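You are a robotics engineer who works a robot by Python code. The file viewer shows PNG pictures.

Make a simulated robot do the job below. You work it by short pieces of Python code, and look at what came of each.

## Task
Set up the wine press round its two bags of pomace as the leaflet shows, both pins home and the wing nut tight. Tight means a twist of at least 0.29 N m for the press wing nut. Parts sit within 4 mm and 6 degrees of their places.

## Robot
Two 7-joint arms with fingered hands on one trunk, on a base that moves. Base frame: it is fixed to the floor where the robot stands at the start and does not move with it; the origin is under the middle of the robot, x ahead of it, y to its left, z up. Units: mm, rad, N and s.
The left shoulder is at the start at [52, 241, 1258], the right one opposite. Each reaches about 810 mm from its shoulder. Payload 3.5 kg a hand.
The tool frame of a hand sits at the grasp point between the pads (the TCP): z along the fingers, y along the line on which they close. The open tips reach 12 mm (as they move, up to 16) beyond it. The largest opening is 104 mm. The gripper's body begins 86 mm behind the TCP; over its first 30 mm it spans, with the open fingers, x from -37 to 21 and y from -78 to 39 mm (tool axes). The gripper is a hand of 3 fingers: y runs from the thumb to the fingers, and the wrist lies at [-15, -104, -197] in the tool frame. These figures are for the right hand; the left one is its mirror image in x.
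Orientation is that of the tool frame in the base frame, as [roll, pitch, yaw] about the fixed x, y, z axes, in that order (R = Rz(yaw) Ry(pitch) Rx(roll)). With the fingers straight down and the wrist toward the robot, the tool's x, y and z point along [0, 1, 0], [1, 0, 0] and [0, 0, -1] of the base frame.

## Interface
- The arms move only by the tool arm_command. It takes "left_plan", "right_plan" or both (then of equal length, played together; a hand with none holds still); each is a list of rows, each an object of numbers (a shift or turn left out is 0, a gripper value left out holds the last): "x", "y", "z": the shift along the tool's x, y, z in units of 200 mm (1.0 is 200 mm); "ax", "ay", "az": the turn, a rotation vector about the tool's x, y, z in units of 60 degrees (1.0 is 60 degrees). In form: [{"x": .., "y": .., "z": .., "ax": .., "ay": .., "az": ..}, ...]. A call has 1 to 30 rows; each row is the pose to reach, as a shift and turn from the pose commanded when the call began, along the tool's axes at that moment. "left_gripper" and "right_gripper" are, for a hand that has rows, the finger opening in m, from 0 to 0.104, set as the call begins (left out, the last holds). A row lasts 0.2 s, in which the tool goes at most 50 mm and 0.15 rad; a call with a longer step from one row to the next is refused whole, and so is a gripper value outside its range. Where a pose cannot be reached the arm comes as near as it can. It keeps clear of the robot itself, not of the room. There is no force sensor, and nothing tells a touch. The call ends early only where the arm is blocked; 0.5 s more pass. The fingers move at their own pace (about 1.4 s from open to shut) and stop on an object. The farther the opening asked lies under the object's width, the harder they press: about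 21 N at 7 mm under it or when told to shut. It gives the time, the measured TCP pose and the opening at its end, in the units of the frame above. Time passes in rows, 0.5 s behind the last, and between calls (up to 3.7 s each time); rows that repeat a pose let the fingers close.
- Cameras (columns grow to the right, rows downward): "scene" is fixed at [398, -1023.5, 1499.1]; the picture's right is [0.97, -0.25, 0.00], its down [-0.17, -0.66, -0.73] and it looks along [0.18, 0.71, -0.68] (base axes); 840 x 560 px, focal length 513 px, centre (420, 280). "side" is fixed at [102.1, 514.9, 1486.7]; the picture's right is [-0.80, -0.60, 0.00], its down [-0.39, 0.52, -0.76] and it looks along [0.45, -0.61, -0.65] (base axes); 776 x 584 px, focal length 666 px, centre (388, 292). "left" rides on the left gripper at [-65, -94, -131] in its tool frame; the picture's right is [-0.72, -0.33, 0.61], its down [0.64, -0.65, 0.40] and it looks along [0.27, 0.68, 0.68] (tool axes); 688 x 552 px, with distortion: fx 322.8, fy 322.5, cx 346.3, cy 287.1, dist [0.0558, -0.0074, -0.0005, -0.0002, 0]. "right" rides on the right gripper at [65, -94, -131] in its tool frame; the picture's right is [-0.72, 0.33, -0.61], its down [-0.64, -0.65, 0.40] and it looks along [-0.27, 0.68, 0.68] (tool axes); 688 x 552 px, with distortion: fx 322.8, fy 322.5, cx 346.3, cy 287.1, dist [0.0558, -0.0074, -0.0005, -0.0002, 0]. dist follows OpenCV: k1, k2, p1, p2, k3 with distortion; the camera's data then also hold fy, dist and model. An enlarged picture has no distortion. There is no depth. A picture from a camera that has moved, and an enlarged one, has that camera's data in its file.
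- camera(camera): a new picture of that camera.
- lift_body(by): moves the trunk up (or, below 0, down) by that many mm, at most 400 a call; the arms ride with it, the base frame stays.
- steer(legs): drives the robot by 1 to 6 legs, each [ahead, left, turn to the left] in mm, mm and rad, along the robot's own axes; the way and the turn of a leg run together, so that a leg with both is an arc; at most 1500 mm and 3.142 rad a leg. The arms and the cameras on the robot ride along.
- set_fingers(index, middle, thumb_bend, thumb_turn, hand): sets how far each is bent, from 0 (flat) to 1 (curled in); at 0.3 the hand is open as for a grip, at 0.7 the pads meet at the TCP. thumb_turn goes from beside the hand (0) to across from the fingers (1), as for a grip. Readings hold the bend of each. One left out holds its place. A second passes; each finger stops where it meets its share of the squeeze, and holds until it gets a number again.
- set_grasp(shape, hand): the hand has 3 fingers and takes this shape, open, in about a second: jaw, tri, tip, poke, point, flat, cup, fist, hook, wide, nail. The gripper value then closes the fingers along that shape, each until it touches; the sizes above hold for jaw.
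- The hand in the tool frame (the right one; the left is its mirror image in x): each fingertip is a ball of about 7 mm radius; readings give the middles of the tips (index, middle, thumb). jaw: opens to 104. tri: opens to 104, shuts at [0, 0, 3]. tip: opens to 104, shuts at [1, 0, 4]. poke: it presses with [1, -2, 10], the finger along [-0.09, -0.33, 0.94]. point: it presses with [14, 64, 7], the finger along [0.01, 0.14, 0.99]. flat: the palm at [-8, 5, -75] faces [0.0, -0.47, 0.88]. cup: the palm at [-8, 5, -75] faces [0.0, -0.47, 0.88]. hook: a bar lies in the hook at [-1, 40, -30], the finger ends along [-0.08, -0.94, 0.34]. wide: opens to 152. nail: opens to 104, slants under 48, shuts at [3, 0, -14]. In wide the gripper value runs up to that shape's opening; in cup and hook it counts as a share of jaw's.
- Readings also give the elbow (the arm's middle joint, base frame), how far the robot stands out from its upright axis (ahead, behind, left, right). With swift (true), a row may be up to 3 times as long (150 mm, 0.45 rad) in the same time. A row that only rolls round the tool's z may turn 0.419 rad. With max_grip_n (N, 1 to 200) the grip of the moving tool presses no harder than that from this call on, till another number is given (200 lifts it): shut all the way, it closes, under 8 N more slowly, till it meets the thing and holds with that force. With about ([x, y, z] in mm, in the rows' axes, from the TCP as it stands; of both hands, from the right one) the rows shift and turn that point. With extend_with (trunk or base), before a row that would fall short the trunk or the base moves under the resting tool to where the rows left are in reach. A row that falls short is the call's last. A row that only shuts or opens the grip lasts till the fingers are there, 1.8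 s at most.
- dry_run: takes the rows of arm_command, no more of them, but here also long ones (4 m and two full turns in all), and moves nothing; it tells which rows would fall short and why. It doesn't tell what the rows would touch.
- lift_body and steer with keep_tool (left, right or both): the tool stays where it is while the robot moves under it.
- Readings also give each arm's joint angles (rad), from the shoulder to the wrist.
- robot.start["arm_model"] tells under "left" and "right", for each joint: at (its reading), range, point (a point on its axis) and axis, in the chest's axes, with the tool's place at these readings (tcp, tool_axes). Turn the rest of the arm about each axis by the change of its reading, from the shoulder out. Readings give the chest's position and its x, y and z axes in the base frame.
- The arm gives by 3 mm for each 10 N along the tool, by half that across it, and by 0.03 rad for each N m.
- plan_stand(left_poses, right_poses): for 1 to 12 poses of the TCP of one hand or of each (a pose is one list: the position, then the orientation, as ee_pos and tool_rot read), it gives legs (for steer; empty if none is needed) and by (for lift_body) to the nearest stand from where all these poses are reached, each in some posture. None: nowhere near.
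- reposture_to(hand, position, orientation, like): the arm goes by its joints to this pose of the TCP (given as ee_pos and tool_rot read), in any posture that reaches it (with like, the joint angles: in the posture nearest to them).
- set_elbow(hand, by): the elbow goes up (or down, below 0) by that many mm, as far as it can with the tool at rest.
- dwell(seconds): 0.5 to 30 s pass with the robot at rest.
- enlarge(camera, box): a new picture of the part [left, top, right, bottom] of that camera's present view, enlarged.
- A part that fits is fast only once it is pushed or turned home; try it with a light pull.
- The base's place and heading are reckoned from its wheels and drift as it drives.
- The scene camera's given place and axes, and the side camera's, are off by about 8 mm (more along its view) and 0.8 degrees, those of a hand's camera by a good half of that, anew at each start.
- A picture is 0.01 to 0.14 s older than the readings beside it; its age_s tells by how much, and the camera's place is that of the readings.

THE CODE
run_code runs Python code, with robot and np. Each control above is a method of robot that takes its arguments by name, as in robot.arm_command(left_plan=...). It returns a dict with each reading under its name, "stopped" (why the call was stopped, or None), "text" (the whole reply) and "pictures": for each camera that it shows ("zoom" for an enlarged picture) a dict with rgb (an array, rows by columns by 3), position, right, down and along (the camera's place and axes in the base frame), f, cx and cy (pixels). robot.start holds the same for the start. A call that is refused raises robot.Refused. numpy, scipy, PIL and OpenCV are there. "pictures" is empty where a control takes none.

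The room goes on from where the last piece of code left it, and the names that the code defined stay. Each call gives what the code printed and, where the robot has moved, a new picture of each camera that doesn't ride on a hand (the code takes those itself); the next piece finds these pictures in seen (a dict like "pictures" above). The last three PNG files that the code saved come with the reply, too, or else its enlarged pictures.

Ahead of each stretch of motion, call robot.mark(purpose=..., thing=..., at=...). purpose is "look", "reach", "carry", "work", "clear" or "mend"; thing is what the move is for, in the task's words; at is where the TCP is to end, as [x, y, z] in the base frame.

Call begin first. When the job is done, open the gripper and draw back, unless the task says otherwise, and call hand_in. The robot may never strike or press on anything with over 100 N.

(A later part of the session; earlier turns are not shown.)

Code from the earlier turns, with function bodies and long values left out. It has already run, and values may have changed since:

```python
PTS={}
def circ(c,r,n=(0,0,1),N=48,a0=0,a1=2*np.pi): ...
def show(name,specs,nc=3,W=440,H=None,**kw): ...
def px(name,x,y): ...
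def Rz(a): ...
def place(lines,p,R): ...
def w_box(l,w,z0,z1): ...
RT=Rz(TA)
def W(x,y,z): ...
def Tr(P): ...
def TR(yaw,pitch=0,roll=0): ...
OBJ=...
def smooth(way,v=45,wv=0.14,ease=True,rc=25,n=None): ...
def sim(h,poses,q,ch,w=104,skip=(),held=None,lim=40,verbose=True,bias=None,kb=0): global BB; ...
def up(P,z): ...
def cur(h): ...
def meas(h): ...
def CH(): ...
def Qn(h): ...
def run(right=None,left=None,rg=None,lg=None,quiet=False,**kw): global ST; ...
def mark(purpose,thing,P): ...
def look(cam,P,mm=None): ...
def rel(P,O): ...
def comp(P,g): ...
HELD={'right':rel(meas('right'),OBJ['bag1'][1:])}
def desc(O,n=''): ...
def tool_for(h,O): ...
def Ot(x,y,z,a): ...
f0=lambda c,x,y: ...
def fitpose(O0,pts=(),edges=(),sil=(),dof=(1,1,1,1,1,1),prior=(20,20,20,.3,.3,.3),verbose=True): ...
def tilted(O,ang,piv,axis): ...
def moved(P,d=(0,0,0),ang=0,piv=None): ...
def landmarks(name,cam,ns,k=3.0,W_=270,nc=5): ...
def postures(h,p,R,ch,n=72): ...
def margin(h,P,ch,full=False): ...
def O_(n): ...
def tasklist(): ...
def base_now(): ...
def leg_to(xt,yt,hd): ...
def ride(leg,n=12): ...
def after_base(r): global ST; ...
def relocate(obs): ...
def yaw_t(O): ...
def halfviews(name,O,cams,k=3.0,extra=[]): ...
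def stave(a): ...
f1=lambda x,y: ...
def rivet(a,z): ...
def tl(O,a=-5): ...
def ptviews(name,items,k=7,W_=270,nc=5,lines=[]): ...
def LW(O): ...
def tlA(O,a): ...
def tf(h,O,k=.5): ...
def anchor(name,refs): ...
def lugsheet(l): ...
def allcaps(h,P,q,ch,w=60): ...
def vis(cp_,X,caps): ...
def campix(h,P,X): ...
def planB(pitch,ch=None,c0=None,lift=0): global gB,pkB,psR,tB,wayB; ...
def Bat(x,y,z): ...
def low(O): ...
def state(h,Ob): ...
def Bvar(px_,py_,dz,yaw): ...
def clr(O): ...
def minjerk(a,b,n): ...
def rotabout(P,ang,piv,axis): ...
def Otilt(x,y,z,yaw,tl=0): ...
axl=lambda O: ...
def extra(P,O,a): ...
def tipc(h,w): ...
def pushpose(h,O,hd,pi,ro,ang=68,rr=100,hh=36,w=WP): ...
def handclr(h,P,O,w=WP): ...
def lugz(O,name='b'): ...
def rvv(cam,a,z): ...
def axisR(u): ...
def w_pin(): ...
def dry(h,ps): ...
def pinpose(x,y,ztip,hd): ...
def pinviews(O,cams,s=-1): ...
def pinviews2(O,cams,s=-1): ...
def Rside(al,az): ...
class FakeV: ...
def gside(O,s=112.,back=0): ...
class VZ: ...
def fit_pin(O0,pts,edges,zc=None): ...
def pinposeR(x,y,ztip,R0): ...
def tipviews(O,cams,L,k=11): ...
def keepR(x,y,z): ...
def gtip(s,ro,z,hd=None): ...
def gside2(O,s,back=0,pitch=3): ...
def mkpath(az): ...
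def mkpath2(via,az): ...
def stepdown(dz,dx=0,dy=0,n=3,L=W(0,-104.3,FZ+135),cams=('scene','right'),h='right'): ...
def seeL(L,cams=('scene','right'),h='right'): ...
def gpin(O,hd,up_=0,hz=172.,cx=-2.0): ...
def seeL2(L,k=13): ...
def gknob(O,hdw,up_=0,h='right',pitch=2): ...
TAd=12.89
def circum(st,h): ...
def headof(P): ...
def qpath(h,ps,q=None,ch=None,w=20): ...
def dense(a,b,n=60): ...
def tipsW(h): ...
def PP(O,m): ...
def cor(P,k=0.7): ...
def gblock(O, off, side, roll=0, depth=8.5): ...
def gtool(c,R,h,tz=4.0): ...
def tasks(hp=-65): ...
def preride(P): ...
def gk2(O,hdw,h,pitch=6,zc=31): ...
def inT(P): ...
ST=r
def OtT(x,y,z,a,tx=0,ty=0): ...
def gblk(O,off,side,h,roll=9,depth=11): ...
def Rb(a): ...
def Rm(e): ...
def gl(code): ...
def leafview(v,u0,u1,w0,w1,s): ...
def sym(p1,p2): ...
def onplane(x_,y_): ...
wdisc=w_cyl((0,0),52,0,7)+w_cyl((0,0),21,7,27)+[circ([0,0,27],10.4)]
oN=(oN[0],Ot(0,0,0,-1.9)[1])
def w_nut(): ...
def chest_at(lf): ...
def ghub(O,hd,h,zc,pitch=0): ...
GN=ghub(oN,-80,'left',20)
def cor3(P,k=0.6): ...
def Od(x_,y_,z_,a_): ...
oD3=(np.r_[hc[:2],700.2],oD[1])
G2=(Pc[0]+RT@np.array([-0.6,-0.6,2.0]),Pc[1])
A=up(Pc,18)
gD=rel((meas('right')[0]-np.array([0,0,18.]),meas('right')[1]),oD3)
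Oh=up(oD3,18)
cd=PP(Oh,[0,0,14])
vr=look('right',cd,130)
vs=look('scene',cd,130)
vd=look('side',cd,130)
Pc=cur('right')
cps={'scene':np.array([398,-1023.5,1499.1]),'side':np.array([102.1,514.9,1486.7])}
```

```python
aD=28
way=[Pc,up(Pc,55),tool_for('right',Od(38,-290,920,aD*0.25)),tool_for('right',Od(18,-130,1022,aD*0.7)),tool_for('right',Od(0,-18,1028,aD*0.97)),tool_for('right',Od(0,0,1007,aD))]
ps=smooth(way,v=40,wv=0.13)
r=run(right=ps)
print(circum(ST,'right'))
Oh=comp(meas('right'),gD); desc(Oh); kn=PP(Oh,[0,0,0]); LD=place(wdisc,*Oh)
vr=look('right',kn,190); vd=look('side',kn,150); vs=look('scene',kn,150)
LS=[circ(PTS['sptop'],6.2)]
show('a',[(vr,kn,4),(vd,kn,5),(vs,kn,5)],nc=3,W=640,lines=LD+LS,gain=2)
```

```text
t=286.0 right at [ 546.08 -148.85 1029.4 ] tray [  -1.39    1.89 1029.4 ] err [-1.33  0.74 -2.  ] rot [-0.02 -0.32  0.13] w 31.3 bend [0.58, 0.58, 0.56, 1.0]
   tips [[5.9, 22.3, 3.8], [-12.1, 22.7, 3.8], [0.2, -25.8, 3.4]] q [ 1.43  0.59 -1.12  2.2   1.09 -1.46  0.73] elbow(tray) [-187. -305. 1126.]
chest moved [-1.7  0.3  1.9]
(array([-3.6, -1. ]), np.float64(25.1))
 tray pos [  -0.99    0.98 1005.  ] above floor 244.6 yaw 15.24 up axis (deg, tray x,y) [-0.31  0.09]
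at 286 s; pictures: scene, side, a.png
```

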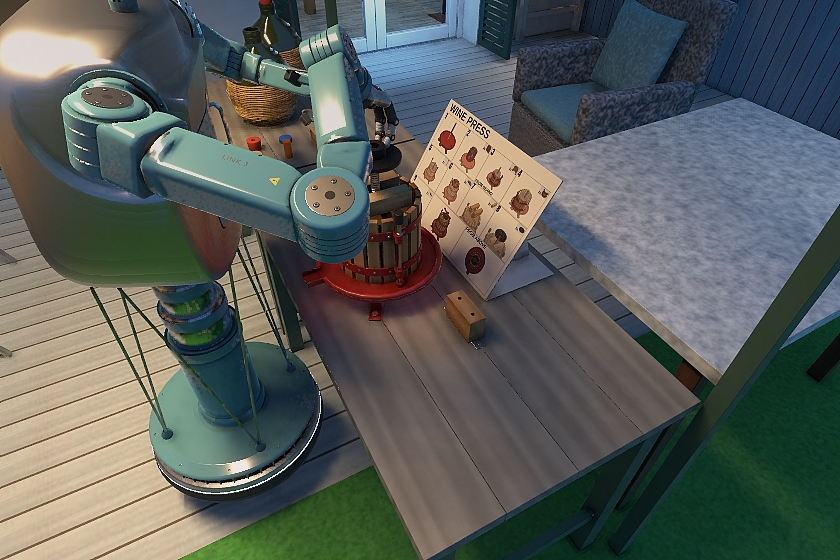

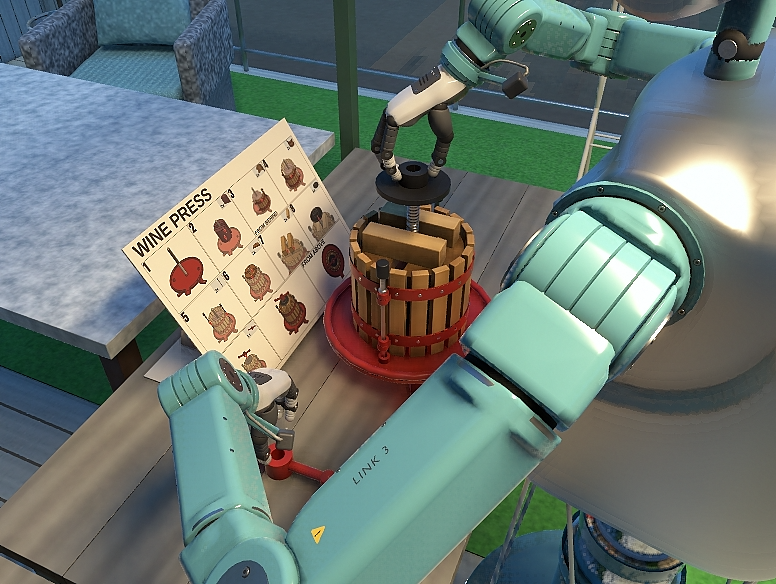

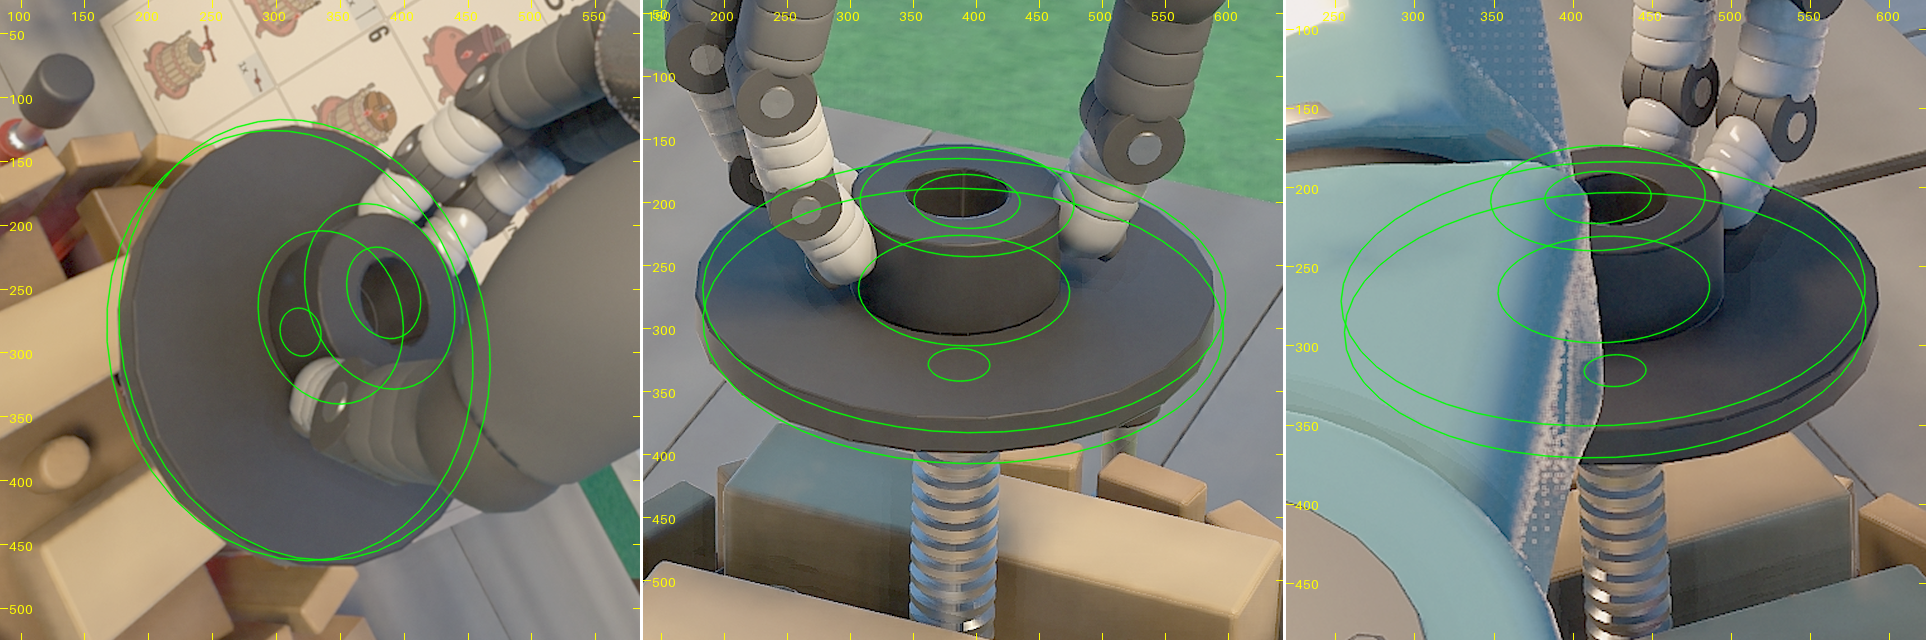

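```python
cT=circ([0,0,7],51.8,N=200); cB=circ([0,0,0],51.8,N=200); hT=circ([0,0,27.3],21,N=120); hB=circ([0,0,7],21,N=120); hH=circ([0,0,27.3],10.4,N=100)
edges=[(cT,*px('a',696,275)),(cT,*px('a',1215,283)),(cB,*px('a',960,452)),(cT,*px('a',960,419)),(hT,*px('a',957,246)),(hT,*px('a',957,143)),(hH,*px('a',906,192)),(hH,*px('a',1008,194)),(hH,*px('a',957,217)),(hH,*px('a',957,168)),(hB,*px('a',957,335)),
       (cT,*px('a',1879,290)),(cB,*px('a',1640,463)),(cT,*px('a',1640,433)),(hT,*px('a',1722,198)),(hH,*px('a',1667,199)),(hH,*px('a',1618,224)),(hH,*px('a',1618,172)),(hB,*px('a',1620,343)),(cB,*px('a',1800,422))]
Of=fitpose(Oh,edges=edges,dof=(1,1,1,1,1,0))
show('c',[(vr,kn,4),(vd,kn,5),(vs,kn,5)],nc=3,W=640,lines=place(wdisc,*Of)+LS+[np.array([W(s_*9*np.cos(t_),s_*9*np.sin(t_),940),W(s_*9*np.cos(t_),s_*9*np.sin(t_),985)]) for s_ in(1,-1) for t_ in (np.radians(21),np.radians(-23))],gain=2)
```

```text
fit res [-0.1  0.2  0.3  0.   0.2 -0.1 -0.2 -0.6 -0.3 -0.1 -0.4  0.1  0.1  0.4  0.1 -0.1 -0.2 -0.2 -0.6 -0. ] sd [0.13 0.2  0.11] [0.29 0.41 0.  ]
 tray pos [   1.42   -0.32 1004.78] above floor 244.3 yaw 15.24 up axis (deg, tray x,y) [ 0.25 -1.54]
at 286 s; pictures: c.png
```

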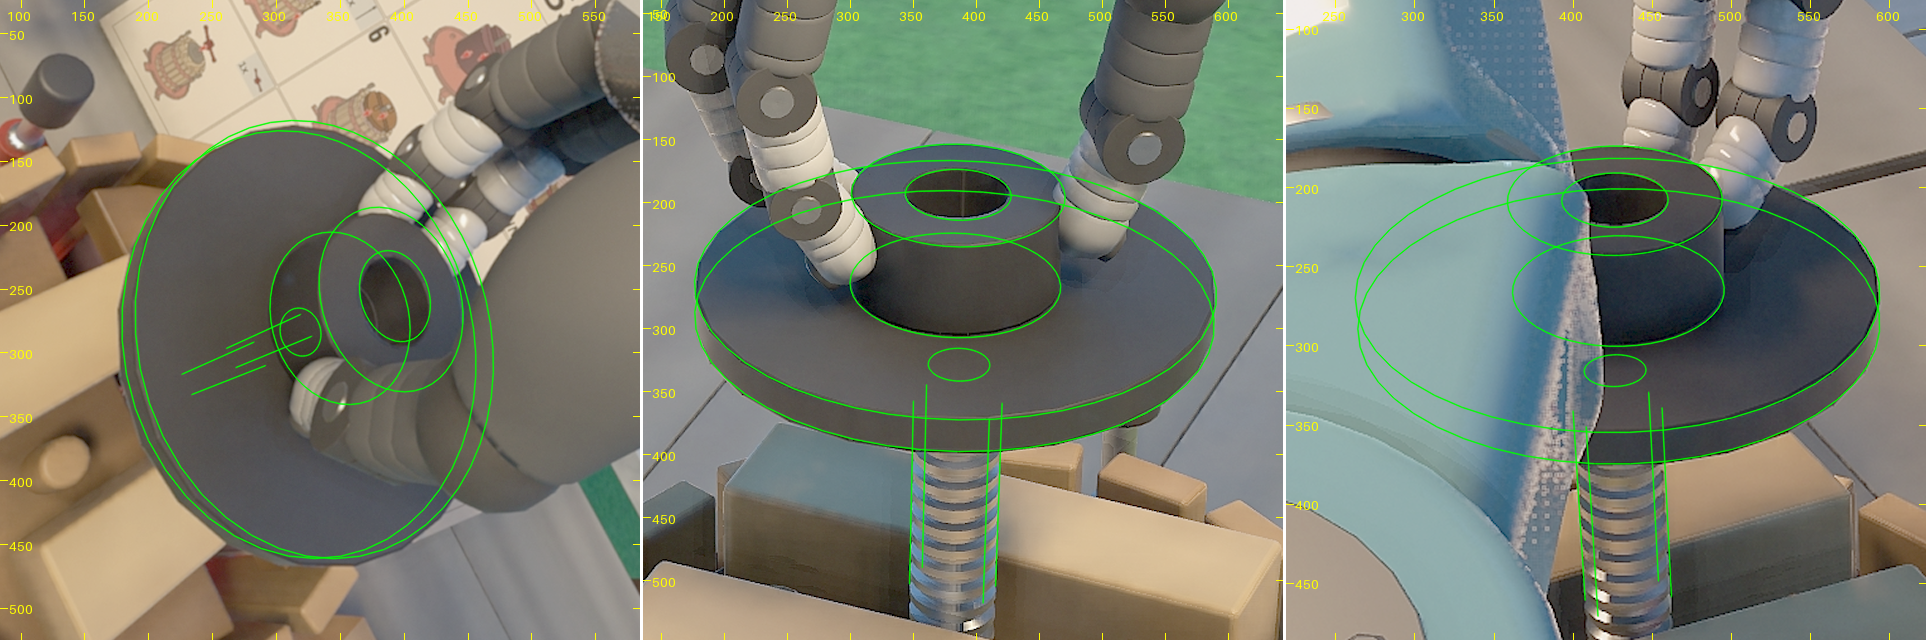

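```python
gD=rel(meas('right'),Of); HELD['right']=gD
Pc=cur('right'); eM=meas('right')[0]-Pc[0]; print(eM)
def Td(z_): return cor3(tool_for('right',Od(0,0,z_,aD+0.13)),0.85)
ps=[Td(z_) for z_ in [1001,995,989,982,973,962,952,945,941]]
oR=sim('right',ps,Qn('right'),CH(),36,held=('disc',*gD))
r=run(right=ps)
print(circum(ST,'right'))
Oh=comp(meas('right'),gD); desc(Oh); kn=W(0,0,955); LD=place(wdisc,*Od(0,0,939.7,0))
vr=look('right',kn,190); vd=look('side',kn,150); vs=look('scene',kn,150)
show('a',[(vr,kn,4),(vd,kn,5),(vs,kn,5)],nc=3,W=640,lines=LD+LS,gain=2)
```

```text
[-1.33  0.74 -2.  ]
right rows 9 ikerr 0.0 q_end [ 1.31  0.61 -1.22  2.22  0.91 -1.39  0.73] margin [1.53 0.99 1.34 0.29 1.78 0.52 2.26] elbow_end(tray) [-200. -302. 1094.] maxdq 0.03
    [(0.6, 'disc-spindle', 5), (3.0, 'disc-blockR', 8), (3.1, 'disc-blockL', 8), (9.4, 'tip-spindle', 8), (13.5, 'tip-blockR', 8), (14.2, 'thb-spindle', 7), (14.6, 'tip-blockL', 8), (16.6, 'idx-spindle', 8), (19.4, 'mid-spindle', 7)]
t=288.1 right at [ 545.88 -150.05  965.9 ] tray [ -1.86   0.77 965.9 ] err [ 0.37 -1.19 -1.34] rot [-0.16 -0.35 -0.  ] w 31.4 bend [0.58, 0.58, 0.58, 1.0]
   tips [[6.1, 22.2, 4.6], [-12.1, 22.7, 3.8], [-1.2, -26.1, 2.5]] q [ 1.32  0.61 -1.24  2.22  0.9  -1.38  0.74] elbow(tray) [-200. -300. 1097.]
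(array([-3.6, -1. ]), np.float64(25.2))
 tray pos [  1.19  -2.21 941.38] above floor 180.9 yaw 15.24 up axis (deg, tray x,y) [-0.31  0.23]
at 288 s; pictures: scene, side, a.png
```

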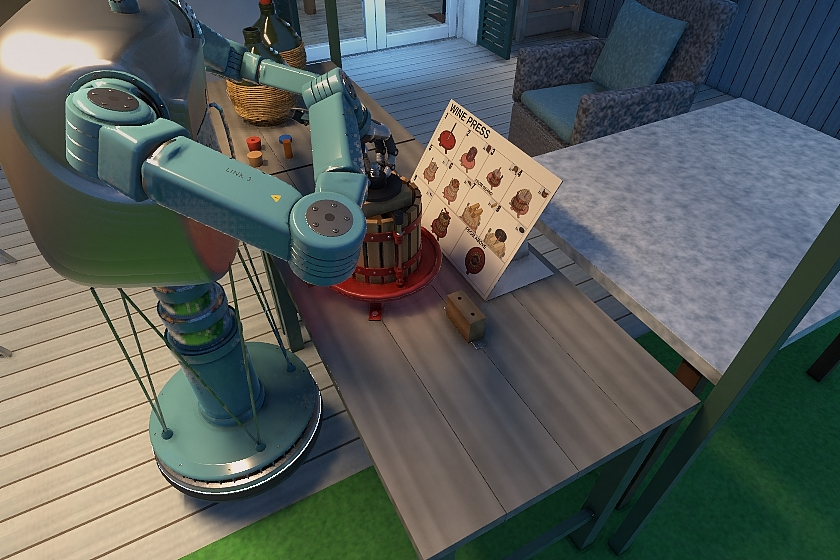

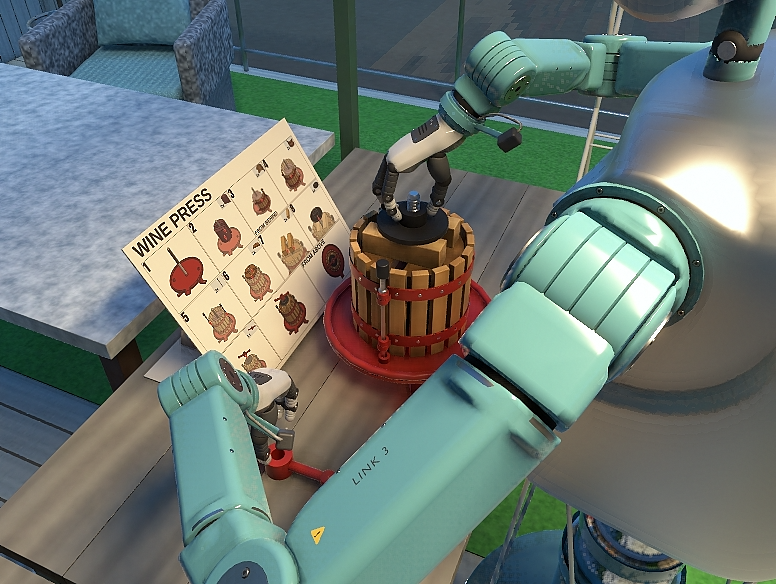

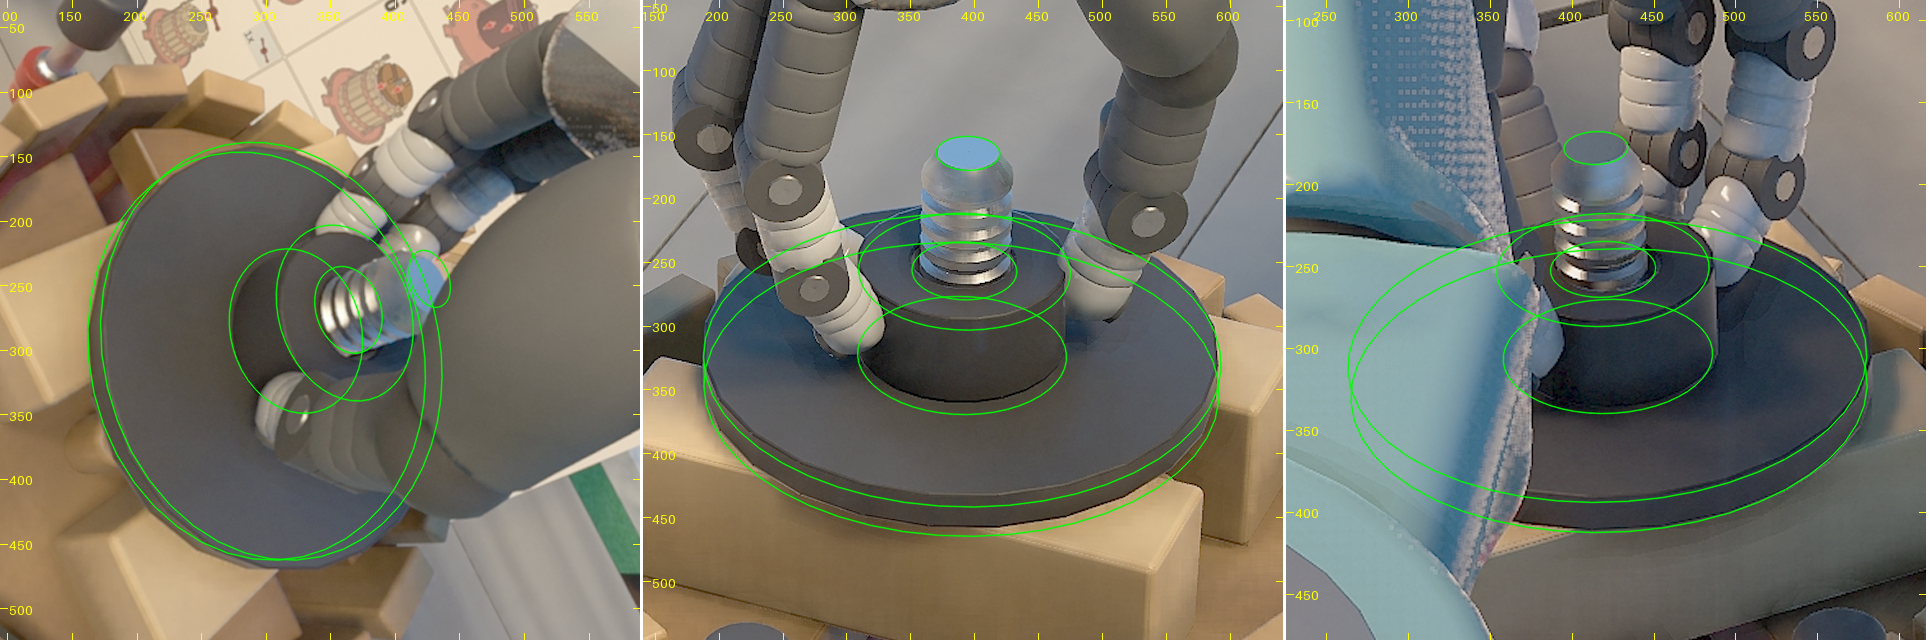

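```python
OBJ['disc']=('disc',*Od(0,0,939.7,0))
Pc=cur('right'); Dn=(Pc[0]+RT@np.array([-0.6,0.9,-1.8]),Pc[1])
mark('carry','black disc',Dn)
r=run(right=[Dn])
A=up(Dn,62)
psA=[Dn,Dn]+minjerk(Dn,A,4)
oR=sim('right',psA,Qn('right'),CH(),54,skip=('disc',))
REST=(W(-20,-350,890),TR(15+TAd,10))
psR=smooth([A,(W(-5,-70,1035),A[1]),(W(-15,-260,980),TR(20+TAd,6)),REST],v=45,wv=0.13)
oR=sim('right',psR,oR[0],CH(),54)
mark('clear','black disc',REST)
ps=[Dn,Dn]+smooth([Dn,up(Dn,68),(W(-5,-80,1040),A[1]),(W(-15,-260,980),TR(20+TAd,6)),REST],v=42,wv=0.13,rc=18)
oR=sim('right',ps,Qn('right'),CH(),54,skip=('disc',)); print([Tr(p_[0]).round() for p_ in ps[:7]])
```

```text
t=288.6 right at [ 545.58 -149.65  965.5 ] tray [ -2.06   1.23 965.5 ] err [ 0.86 -1.53  0.06] rot [-0.08 -0.44 -0.06] w 31.6 bend [0.58, 0.58, 0.58, 1.0]
   tips [[6.1, 22.2, 4.6], [-12.1, 22.7, 3.8], [-1.2, -26.1, 2.5]] q [ 1.32  0.61 -1.24  2.22  0.9  -1.38  0.74] elbow(tray) [-202. -303. 1095.]
right rows 6 ikerr 0.0 q_end [ 1.45  0.59 -1.14  2.22  1.08 -1.48  0.75] margin [1.52 0.99 1.33 0.29 1.78 0.53 2.25] elbow_end(tray) [-184. -300. 1129.] maxdq 0.06
    [(11.4, 'tip-blockR', 0), (12.4, 'tip-blockL', 1), (17.7, 'tip-spindle', 0), (19.2, 'thb-spindle', 0), (22.9, 'idx-spindle', 0), (25.6, 'mid-blockR', 1), (25.8, 'idx-blockR', 0), (26.1, 'mid-spindle', 0), (28.7, 'tip-plateL', 1)]
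right rows 11 ikerr 0.1 q_end [ 0.9   1.42 -1.06  1.76  1.68 -0.5  -0.38] margin [1.53 1.06 1.45 0.28 1.18 0.55 2.31] elbow_end(tray) [-417. -392. 1146.] maxdq 0.14
    [(25.3, 'tip-spindle', 0), (39.8, 'idx-spindle', 0)]
right rows 15 ikerr 0.1 q_end [ 0.89  1.42 -1.06  1.76  1.68 -0.51 -0.38] margin [1.52 1.   1.33 0.29 1.18 0.53 2.26] elbow_end(tray) [-417. -392. 1146.] maxdq 0.13
    [(11.4, 'tip-blockR', 0), (12.4, 'tip-blockL', 1), (17.7, 'tip-spindle', 0), (19.2, 'thb-spindle', 0), (22.9, 'idx-spindle', 0), (25.6, 'mid-blockR', 1), (25.8, 'idx-blockR', 0), (26.1, 'mid-spindle', 0), (28.7, 'tip-plateL', 1)]
[array([ -3.,   3., 965.]), array([ -3.,   3., 965.]), array([ -3.,   3., 988.]), array([  -3.,    1., 1026.]), array([  -4.,  -32., 1036.]), array([  -5.,  -73., 1039.]), array([  -7., -112., 1029.])]
at 289 s; pictures: scene, side
```

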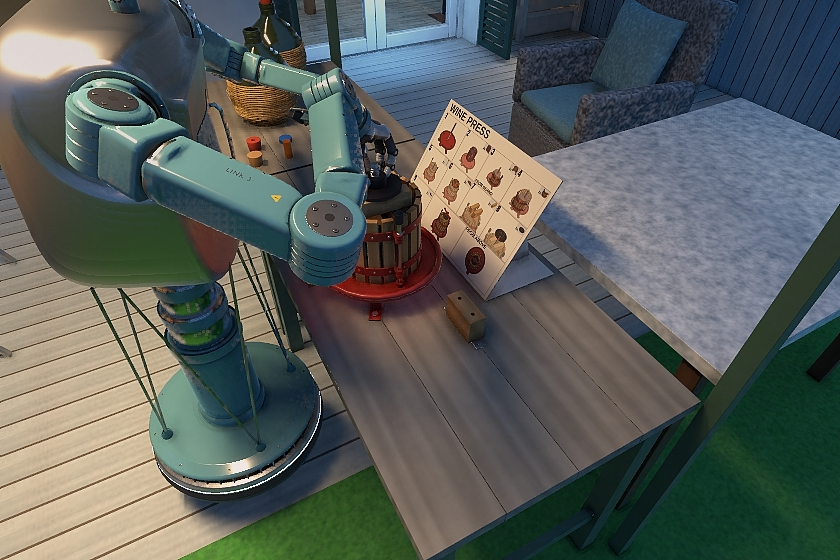

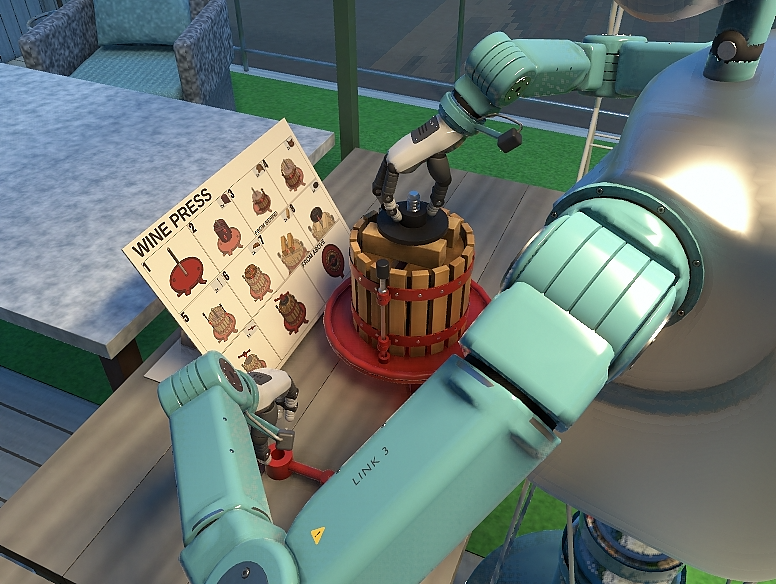

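```python
cn=PP(oN,[0,0,25]); vl=look('left',cn,210)
Ml=meas('left'); tp=tipsW('left'); print(Tr(Ml[0]),Ml[0]-cur('left')[0])
Lt=[circ(t_,6.5,n=Ml[0]+Ml[1]@np.array([-65,-94,-131])-t_) for t_ in tp]
vl2=look('left',cn,80)
show('a',[(vl,cn,3.6),(vl2,cn,9)],nc=2,W=720,lines=place(w_nut(),*oN)+Lt,gain=1.4)
```

```text
[ 69.86 297.74 771.4 ] [-0.51 -0.45 -2.47]
at 289 s; pictures: a.png
```

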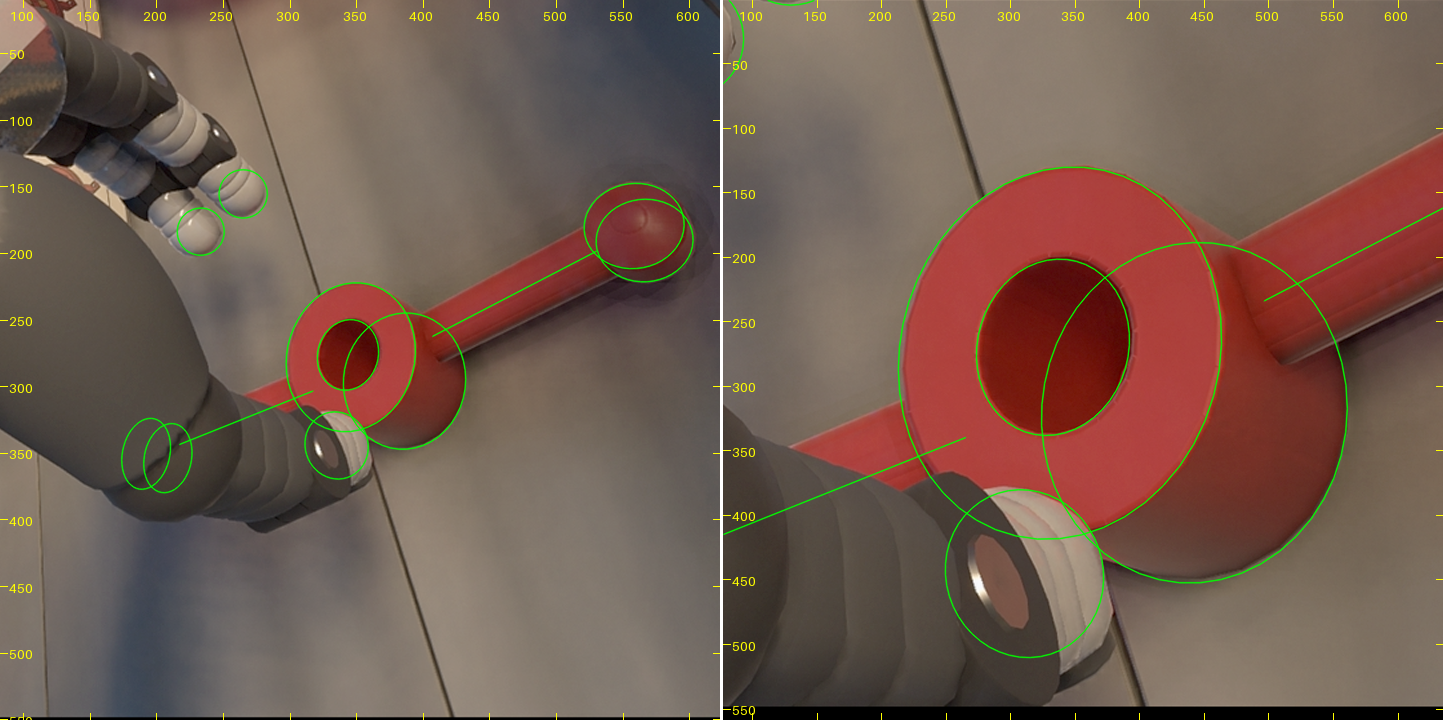

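```python
eL=meas('left')[0]-cur('left')[0]
GNc=(GN[0]-0.8*eL+np.array([0,0,0.8]),GN[1])
Pl=cur('left'); psl=[Pl]*(len(ps)-6)+minjerk(Pl,GNc,6)
mark('clear','black disc',REST)
r=run(right=ps,left=psl,rg=54,max_grip_n=200)
vl=look('left',cn,110); kn=W(0,0,960); vd=look('side',kn,190); vs=look('scene',kn,190)
Ml=meas('left'); print((Ml[1].T@(PP(oN,[0,0,20])-Ml[0])).round(1))
LD=place(wdisc,*Od(0,0,939.7,0))+place(w_box(116.5,29,0,35),*Ot(0,29,144.3,0))+place(w_box(116.5,29,0,35),*Ot(0,-29,144.3,0))
show('a',[(vl,cn,6),(vd,kn,4),(vs,kn,4)],nc=3,W=640,lines=place(w_nut(),*oN)+LD,gain=1.5)
```

```text
t=293.2 right at [ 607.84 -495.28  889.1 ] tray [ -18.47 -349.58  889.1 ] err [ 1.4   0.75 -0.9 ] rot [-0.02 -0.21  0.09] w 53.8 bend [0.49, 0.49, 0.5, 1.0]
   tips [[6.3, 34.4, 3.5], [-12.0, 35.3, 4.3], [0.3, -34.9, 2.8]] q [ 0.87  1.42 -1.03  1.77  1.67 -0.51 -0.37] elbow(tray) [-419. -393. 1142.]
t=293.2 left at [548.85 155.63 725.  ] tray [ 69.23 298.09 725.  ] err [-1.61 -0.61 -1.64] rot [-0.19 -0.08 -0.02] w 55.7 bend [0.48, 0.48, 0.5, 1.0]
   tips [[-5.9, 35.5, 3.6], [10.8, 36.1, 4.5], [0.2, -35.2, 3.1]] q [ 0.39  0.9  -0.66  1.67  1.37 -0.87 -0.87] elbow(tray) [-147.  570.  998.]
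[ 2.7 -0.8  4.9]
at 293 s; pictures: scene, side, a.png
```

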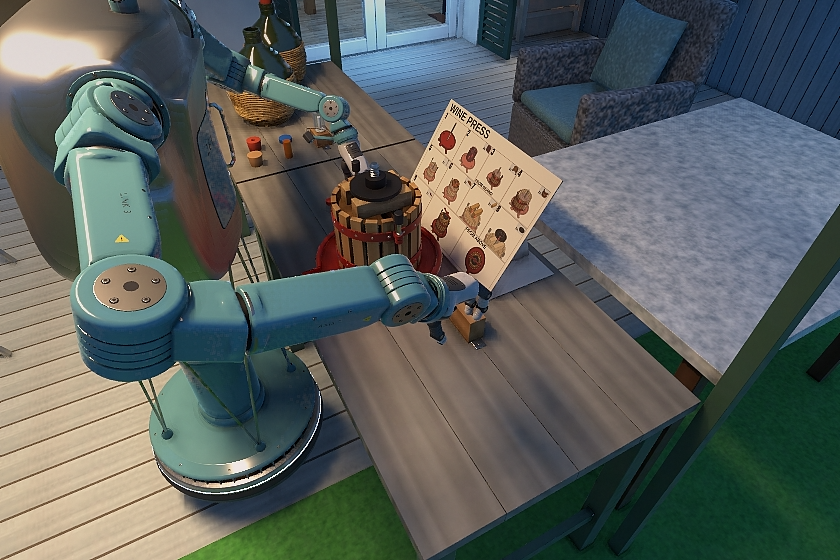

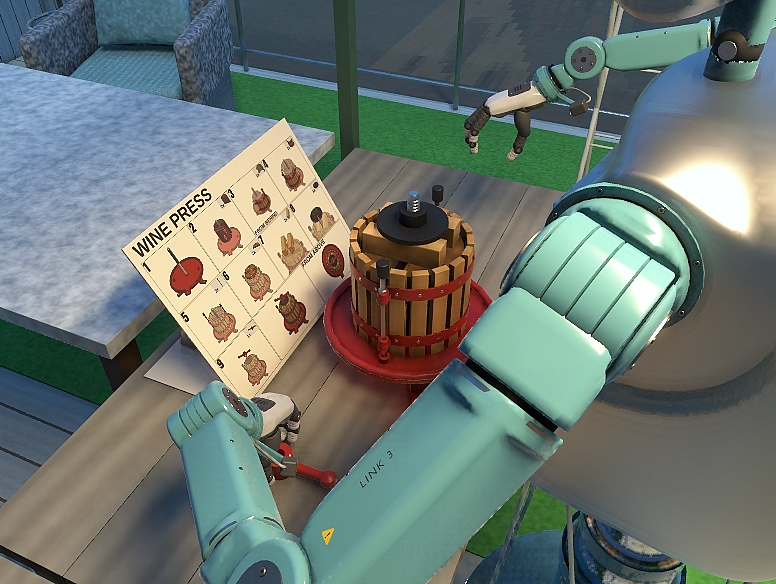

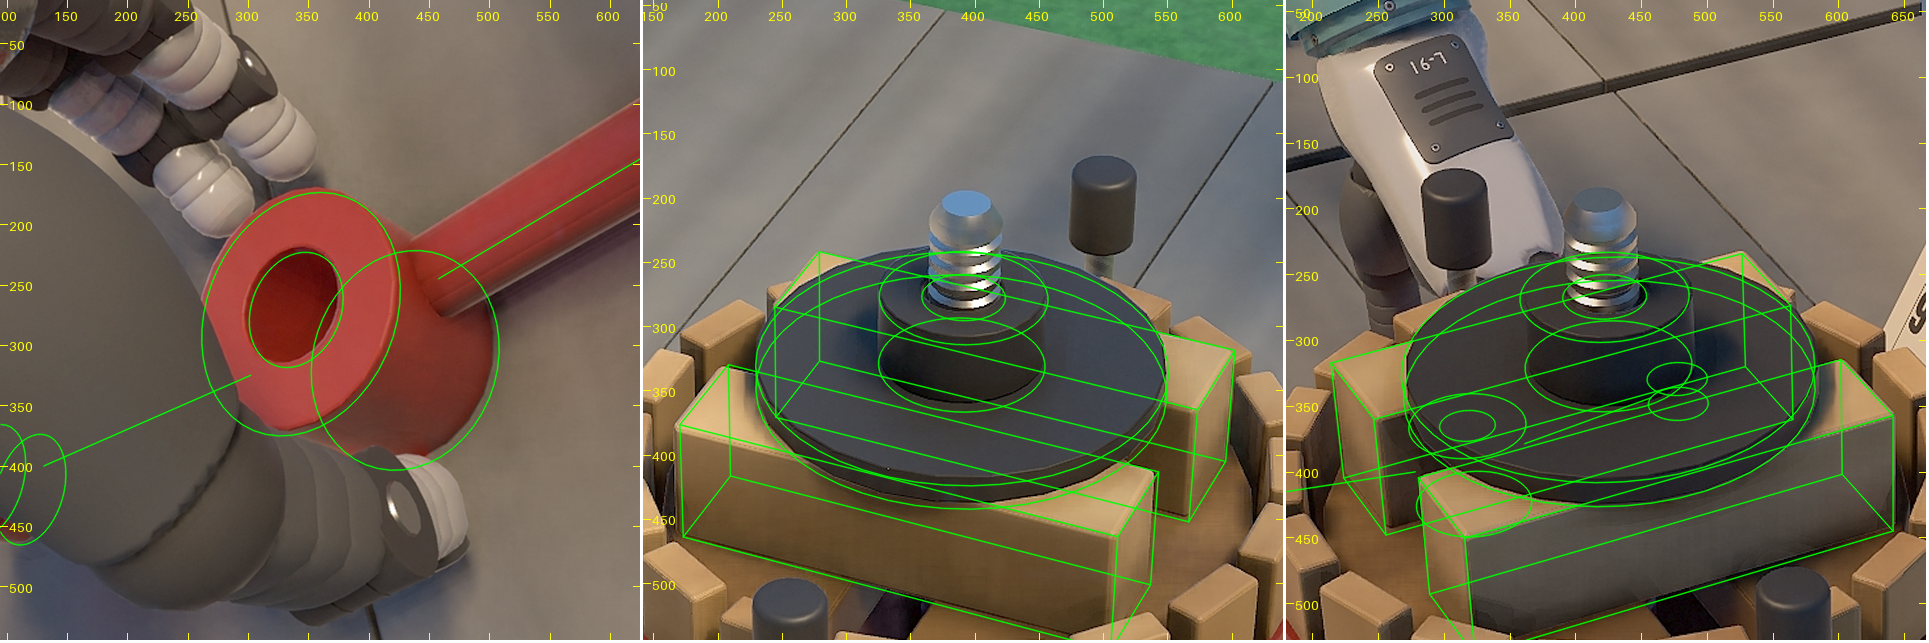

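```python
Pl=cur('left')
mark('reach','wing nut',Pl)
r=run(left=[Pl]*4,lg=0,max_grip_n=35)
print(circum(ST,'left'))
vl=look('left',cn,210); vd=look('side',cn,210)
show('a',[(vl,cn,3.8),(vd,cn,4)],nc=2,W=760,lines=place(w_nut(),*oN),gain=1.5)
gN=rel(meas('left'),oN); HELD['left']=gN
Pl=cur('left')
def On(x_,y_,z_,a_): return (W(x_,y_,z_),Rz(a_)@oN[1])
aN=62
way=[Pl,up(Pl,90),tool_for('left',On(55,270,930,12)),tool_for('left',On(40,140,1022,38)),tool_for('left',On(4,22,1024,aN-3)),tool_for('left',On(0,0,1004,aN))]
ps=smooth(way,v=42,wv=0.13); oL=sim('left',ps,Qn('left'),CH(),34,held=('nut',*gN))
pt=[tool_for('left',On(0,0,986,aN-7.5*i_)) for i_ in range(21)]
Q=qpath('left',pt,oL[0]); print(Q[::2].round(2)); oL2=sim('left',pt,oL[0],CH(),34,held=('nut',*gN))
```

```text
t=295.0 left at [548.45 156.04 724.9 ] tray [ 68.93 298.58 724.9 ] err [-2.01 -0.2  -1.74] rot [-0.19 -0.08 -0.02] w 32.3 bend [0.58, 0.6, 0.56, 1.0]
   tips [[-7.2, 21.4, 3.8], [10.7, 20.9, 4.1], [0.4, -25.5, 3.0]] q [ 0.39  0.91 -0.66  1.68  1.37 -0.88 -0.87] elbow(tray) [-147.  570.  998.]
(array([ 1.1, -1.3]), np.float64(24.2))
left rows 15 ikerr 0.1 q_end [ 1.47  0.05 -1.24  1.95  0.75 -2.    1.5 ] margin [1.49 0.45 1.33 0.17 1.47 0.   1.5 ] elbow_end(tray) [  11.  282. 1125.] maxdq 0.24
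    [(14.8, 'nut-spindle', 14), (25.4, 'tip-spindle', 14), (34.6, 'tip-table', 0), (37.3, 'nut-disc', 14)]
[[ 1.44  0.06 -1.27  1.95  0.71 -1.98  1.51]
 [ 1.44  0.15 -1.26  2.01  0.76 -1.8   1.29]
 [ 1.43  0.23 -1.24  2.03  0.85 -1.62  1.03]
 [ 1.43  0.29 -1.21  2.01  0.97 -1.46  0.75]
 [ 1.42  0.33 -1.19  1.95  1.14 -1.34  0.42]
 [ 1.42  0.33 -1.17  1.85  1.33 -1.28  0.07]
 [ 1.43  0.3  -1.15  1.73  1.52 -1.31 -0.28]
 [ 1.44  0.25 -1.14  1.59  1.67 -1.39 -0.61]
 [ 1.46  0.17 -1.14  1.44  1.78 -1.52 -0.91]
 [ 1.49  0.08 -1.14  1.28  1.85 -1.67 -1.18]
 [ 1.52 -0.02 -1.17  1.11  1.88 -1.82 -1.45]]
left rows 21 ikerr 0.0 q_end [ 1.52 -0.02 -1.17  1.11  1.88 -1.82 -1.45] margin [1.44 0.39 1.29 0.48 0.98 0.03 1.49] elbow_end(tray) [   8.  264. 1143.] maxdq 0.18
    [(6.1, 'nut-spindle', 20), (11.7, 'tip-spindle', 8), (19.3, 'nut-disc', 0), (27.5, 'idx-spindle', 17), (28.8, 'mid-spindle', 1), (30.2, 'tip-disc', 2), (31.4, 'thb-spindle', 16)]
at 295 s; pictures: scene, side, a.png
```

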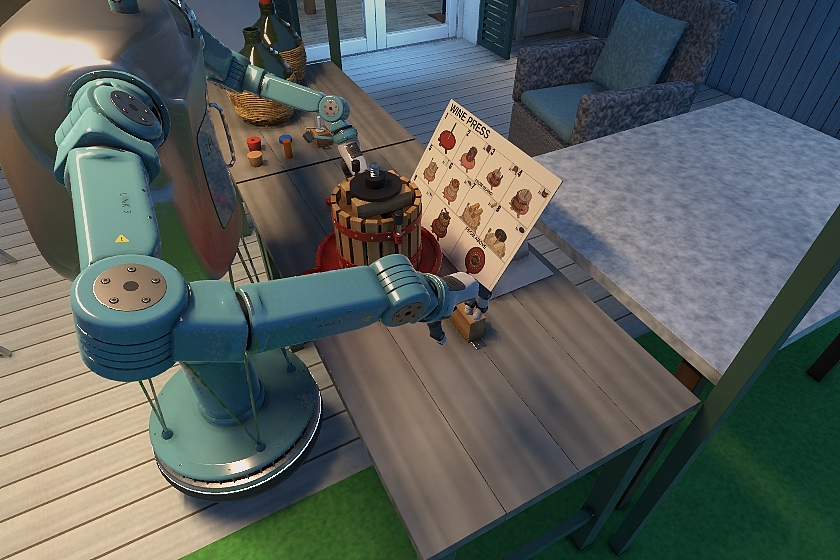

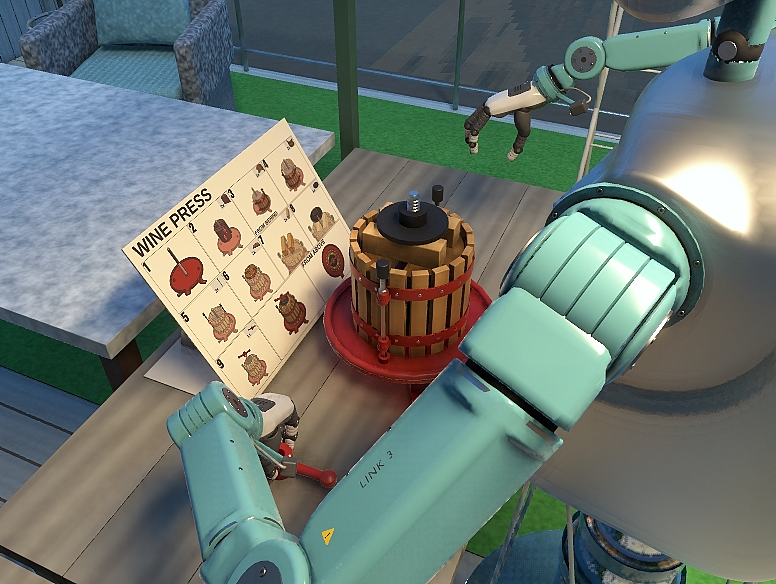

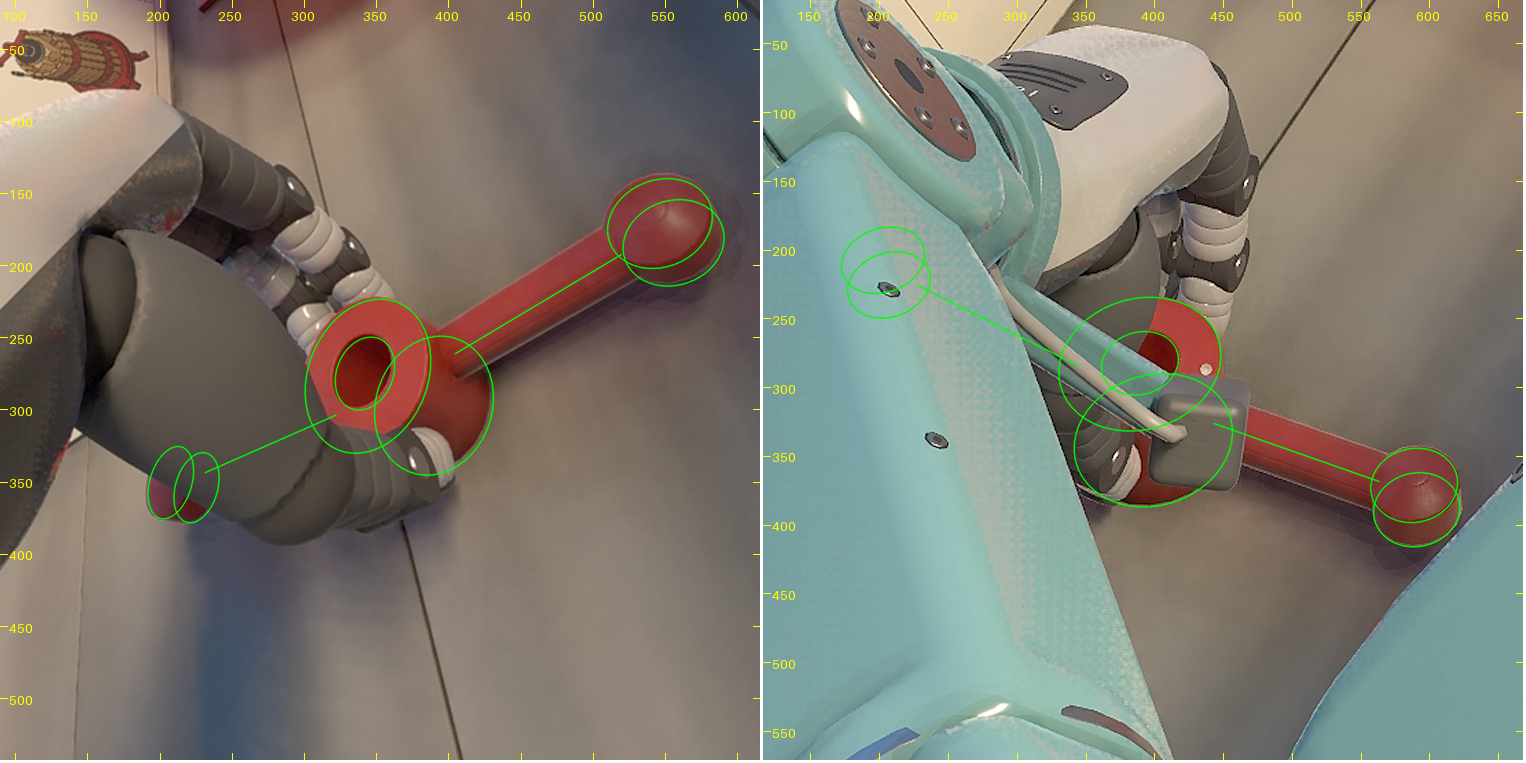

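```python
for lf in [30,50,80]:
    c_=chest_at(lf); c_=(c_[0]+np.array([0,6.8,1.4]),c_[1]); by=lf+70
    q_=Qn('right')
    for t_ in np.linspace(0.2,1,5):
        ci=chest_at(-70+by*t_); ci=(ci[0]+np.array([0,6.8,1.4]),ci[1]); q_=sim('right',[cur('right')],q_,ci,54,verbose=False)[0]
    caps=allcaps('right',cur('right'),q_,c_,54)
    print(lf,q_.round(2),[round(float(vis(cps['scene'],W(x_,y_,z_),caps)),0) for x_,y_,z_ in [(0,0,1030),(0,0,960),(80,-40,1000),(-80,40,1000),(0,-90,990)]])
    P1=up(cur('left'),by); q_=sim('left',[P1],Qn('left'),c_,34,verbose=False)[0]
    for aN in [80,95]:
        way=[P1,tool_for('left',On(60,270,935,aN*0.2)),tool_for('left',On(40,140,1022,aN*0.6)),tool_for('left',On(4,22,1024,aN-3)),tool_for('left',On(0,0,1004,aN))]
        ps=smooth(way,v=42,wv=0.13); oL=sim('left',ps,q_,c_,34,held=('nut',*gN))
    pt=[tool_for('left',On(0,0,986,aN-7.5*i_)) for i_ in range(26)]
    print(qpath('left',pt,oL[0],c_)[::5].round(2))
```

```text
30 [ 0.71  1.19 -1.09  1.46  1.81 -0.39 -0.67] [112.0, 75.0, 99.0, 85.0, 63.0]
left rows 14 ikerr 0.1 q_end [ 1.19 -0.02 -1.36  1.74  0.47 -1.98  1.67] margin [1.57 0.38 1.21 0.28 1.52 0.   1.34] elbow_end(tray) [ -42.  278. 1163.] maxdq 0.37
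    [(14.8, 'nut-spindle', 13), (25.2, 'tip-spindle', 13), (37.3, 'nut-disc', 13)]
left rows 16 ikerr 0.1 q_end [ 1.37 -0.08 -1.52  1.61  0.73 -2.    2.04] margin [1.57 0.32 1.05 0.27 1.53 0.   0.96] elbow_end(tray) [ -33.  255. 1210.] maxdq 0.42
    [(14.8, 'nut-spindle', 15), (25.3, 'tip-spindle', 15), (37.3, 'nut-disc', 15)]
[[ 1.34 -0.08 -1.55  1.59  0.71 -1.97  2.05]
 [ 1.41  0.14 -1.62  1.85  0.68 -1.56  1.59]
 [ 1.47  0.32 -1.66  1.88  0.87 -1.05  0.94]
 [ 1.53  0.34 -1.7   1.66  1.55 -0.78 -0.16]
 [ 1.45  0.18 -1.55  1.28  1.98 -1.18 -1.14]
 [ 1.47 -0.12 -1.55  0.78  2.05 -1.66 -1.86]]
50 [ 0.67  1.13 -1.08  1.38  1.87 -0.39 -0.77] [110.0, 74.0, 98.0, 81.0, 62.0]
left rows 14 ikerr 0.1 q_end [ 0.97 -0.06 -1.22  1.7   0.21 -1.99  1.46] margin [1.57 0.34 1.35 0.32 1.52 0.   1.54] elbow_end(tray) [ -79.  276. 1135.] maxdq 0.30
    [(14.8, 'nut-spindle', 13), (25.2, 'tip-spindle', 13), (37.3, 'nut-disc', 13)]
left rows 15 ikerr 0.1 q_end [ 1.25 -0.08 -1.48  1.57  0.61 -2.    1.97] margin [1.57 0.32 1.08 0.31 1.53 0.   1.03] elbow_end(tray) [ -47.  258. 1204.] maxdq 0.42
    [(14.8, 'nut-spindle', 14), (25.3, 'tip-spindle', 14), (37.3, 'nut-disc', 14)]
[[ 1.23 -0.08 -1.51  1.55  0.58 -1.96  1.98]
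 [ 1.3   0.14 -1.59  1.81  0.6  -1.56  1.53]
 [ 1.38  0.32 -1.64  1.84  0.82 -1.04  0.89]
 [ 1.46  0.33 -1.69  1.62  1.53 -0.77 -0.2 ]
 [ 1.39  0.16 -1.55  1.22  1.96 -1.18 -1.19]
 [ 1.42 -0.16 -1.56  0.67  2.02 -1.67 -1.92]]
80 [ 0.62  1.04 -1.04  1.24  1.95 -0.4  -0.92] [106.0, 73.0, 97.0, 75.0, 61.0]
left rows 13 ikerr 0.1 q_end [ 0.71 -0.14 -1.04  1.64 -0.11 -1.91  1.22] margin [1.57 0.26 1.53 0.39 1.53 0.07 1.78] elbow_end(tray) [-137.  269. 1119.] maxdq 0.32
    [(14.8, 'nut-spindle', 12), (25.2, 'tip-spindle', 12), (37.3, 'nut-disc', 12)]
left rows 15 ikerr 0.1 q_end [ 0.51 -0.39 -0.8   1.51 -0.57 -1.92  1.13] margin [1.56 0.02 1.62 0.38 1.53 0.   1.85] elbow_end(tray) [-205.  218. 1108.] maxdq 0.39
    [(5.8, 'elbow-body', 14), (14.8, 'nut-spindle', 14), (25.3, 'tip-spindle', 14), (37.3, 'nut-disc', 14)]
[[ 0.49 -0.37 -0.8   1.48 -0.57 -1.87  1.16]
 [ 0.47 -0.15 -0.82  1.74 -0.19 -1.65  0.66]
 [ 0.56  0.02 -0.77  1.76  0.36 -1.46  0.12]
 [ 0.73  0.08 -0.78  1.54  0.92 -1.42 -0.55]
 [ 0.94 -0.02 -0.83  1.12  1.26 -1.61 -1.25]
 [ 1.21 -0.31 -0.96  0.42  1.33 -1.83 -2.06]]
at 295 s; pictures: none, as the robot has not moved
```

```python
aN=45
Pl=cur('left')
way=[Pl,up(Pl,90),tool_for('left',On(58,270,930,8)),tool_for('left',On(45,140,1018,24)),tool_for('left',On(4,22,1022,aN-4)),tool_for('left',On(0,0,1005,aN))]
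ps=smooth(way,v=40,wv=0.13); oL=sim('left',ps,Qn('left'),CH(),34,held=('nut',*gN))
print(qpath('left',ps)[-6:].round(2)); print([Tr(p_[0]).round() for p_ in ps[:3]])
caps=allcaps('left',ps[-1],oL[0],CH(),34)
print([[round(float(vis(cps[c_],W(x_,y_,z_),caps)),0) for x_,y_,z_ in [(0,0,1036),(0,0,1000),(0,0,985),(55,55,1030),(-55,-55,1030)]] for c_ in cps])
d=dry('left',ps)
```

```text
left rows 16 ikerr 0.1 q_end [ 1.32  0.08 -1.08  2.01  0.67 -1.93  1.11] margin [1.55 0.48 1.48 0.23 1.47 0.08 1.9 ] elbow_end(tray) [   3.  296. 1084.] maxdq 0.19
    [(15.5, 'nut-spindle', 15), (26.1, 'tip-spindle', 15), (32.9, 'tip-table', 0), (38.3, 'nut-disc', 15)]
[[ 1.17  0.58 -0.76  2.24  1.06 -1.7   0.58]
 [ 1.23  0.45 -0.84  2.22  0.96 -1.78  0.74]
 [ 1.28  0.31 -0.93  2.17  0.86 -1.85  0.88]
 [ 1.32  0.18 -1.    2.1   0.77 -1.91  1.  ]
 [ 1.32  0.11 -1.06  2.04  0.7  -1.93  1.08]
 [ 1.32  0.08 -1.08  2.01  0.67 -1.93  1.11]]
[array([ 71., 298., 747.]), array([ 71., 298., 785.]), array([ 70., 296., 822.])]
[[20.0, 18.0, 27.0, -5.0, 67.0], [-11.0, 3.0, 8.0, -39.0, 27.0]]
every row is in reach
left fingertips at the last pose, as now bent (base frame): [[563.0, -165.0, 1025.0], [569.0, -148.0, 1025.0], [522.0, -141.0, 1026.0]]
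at 295 s; pictures: scene, side
```

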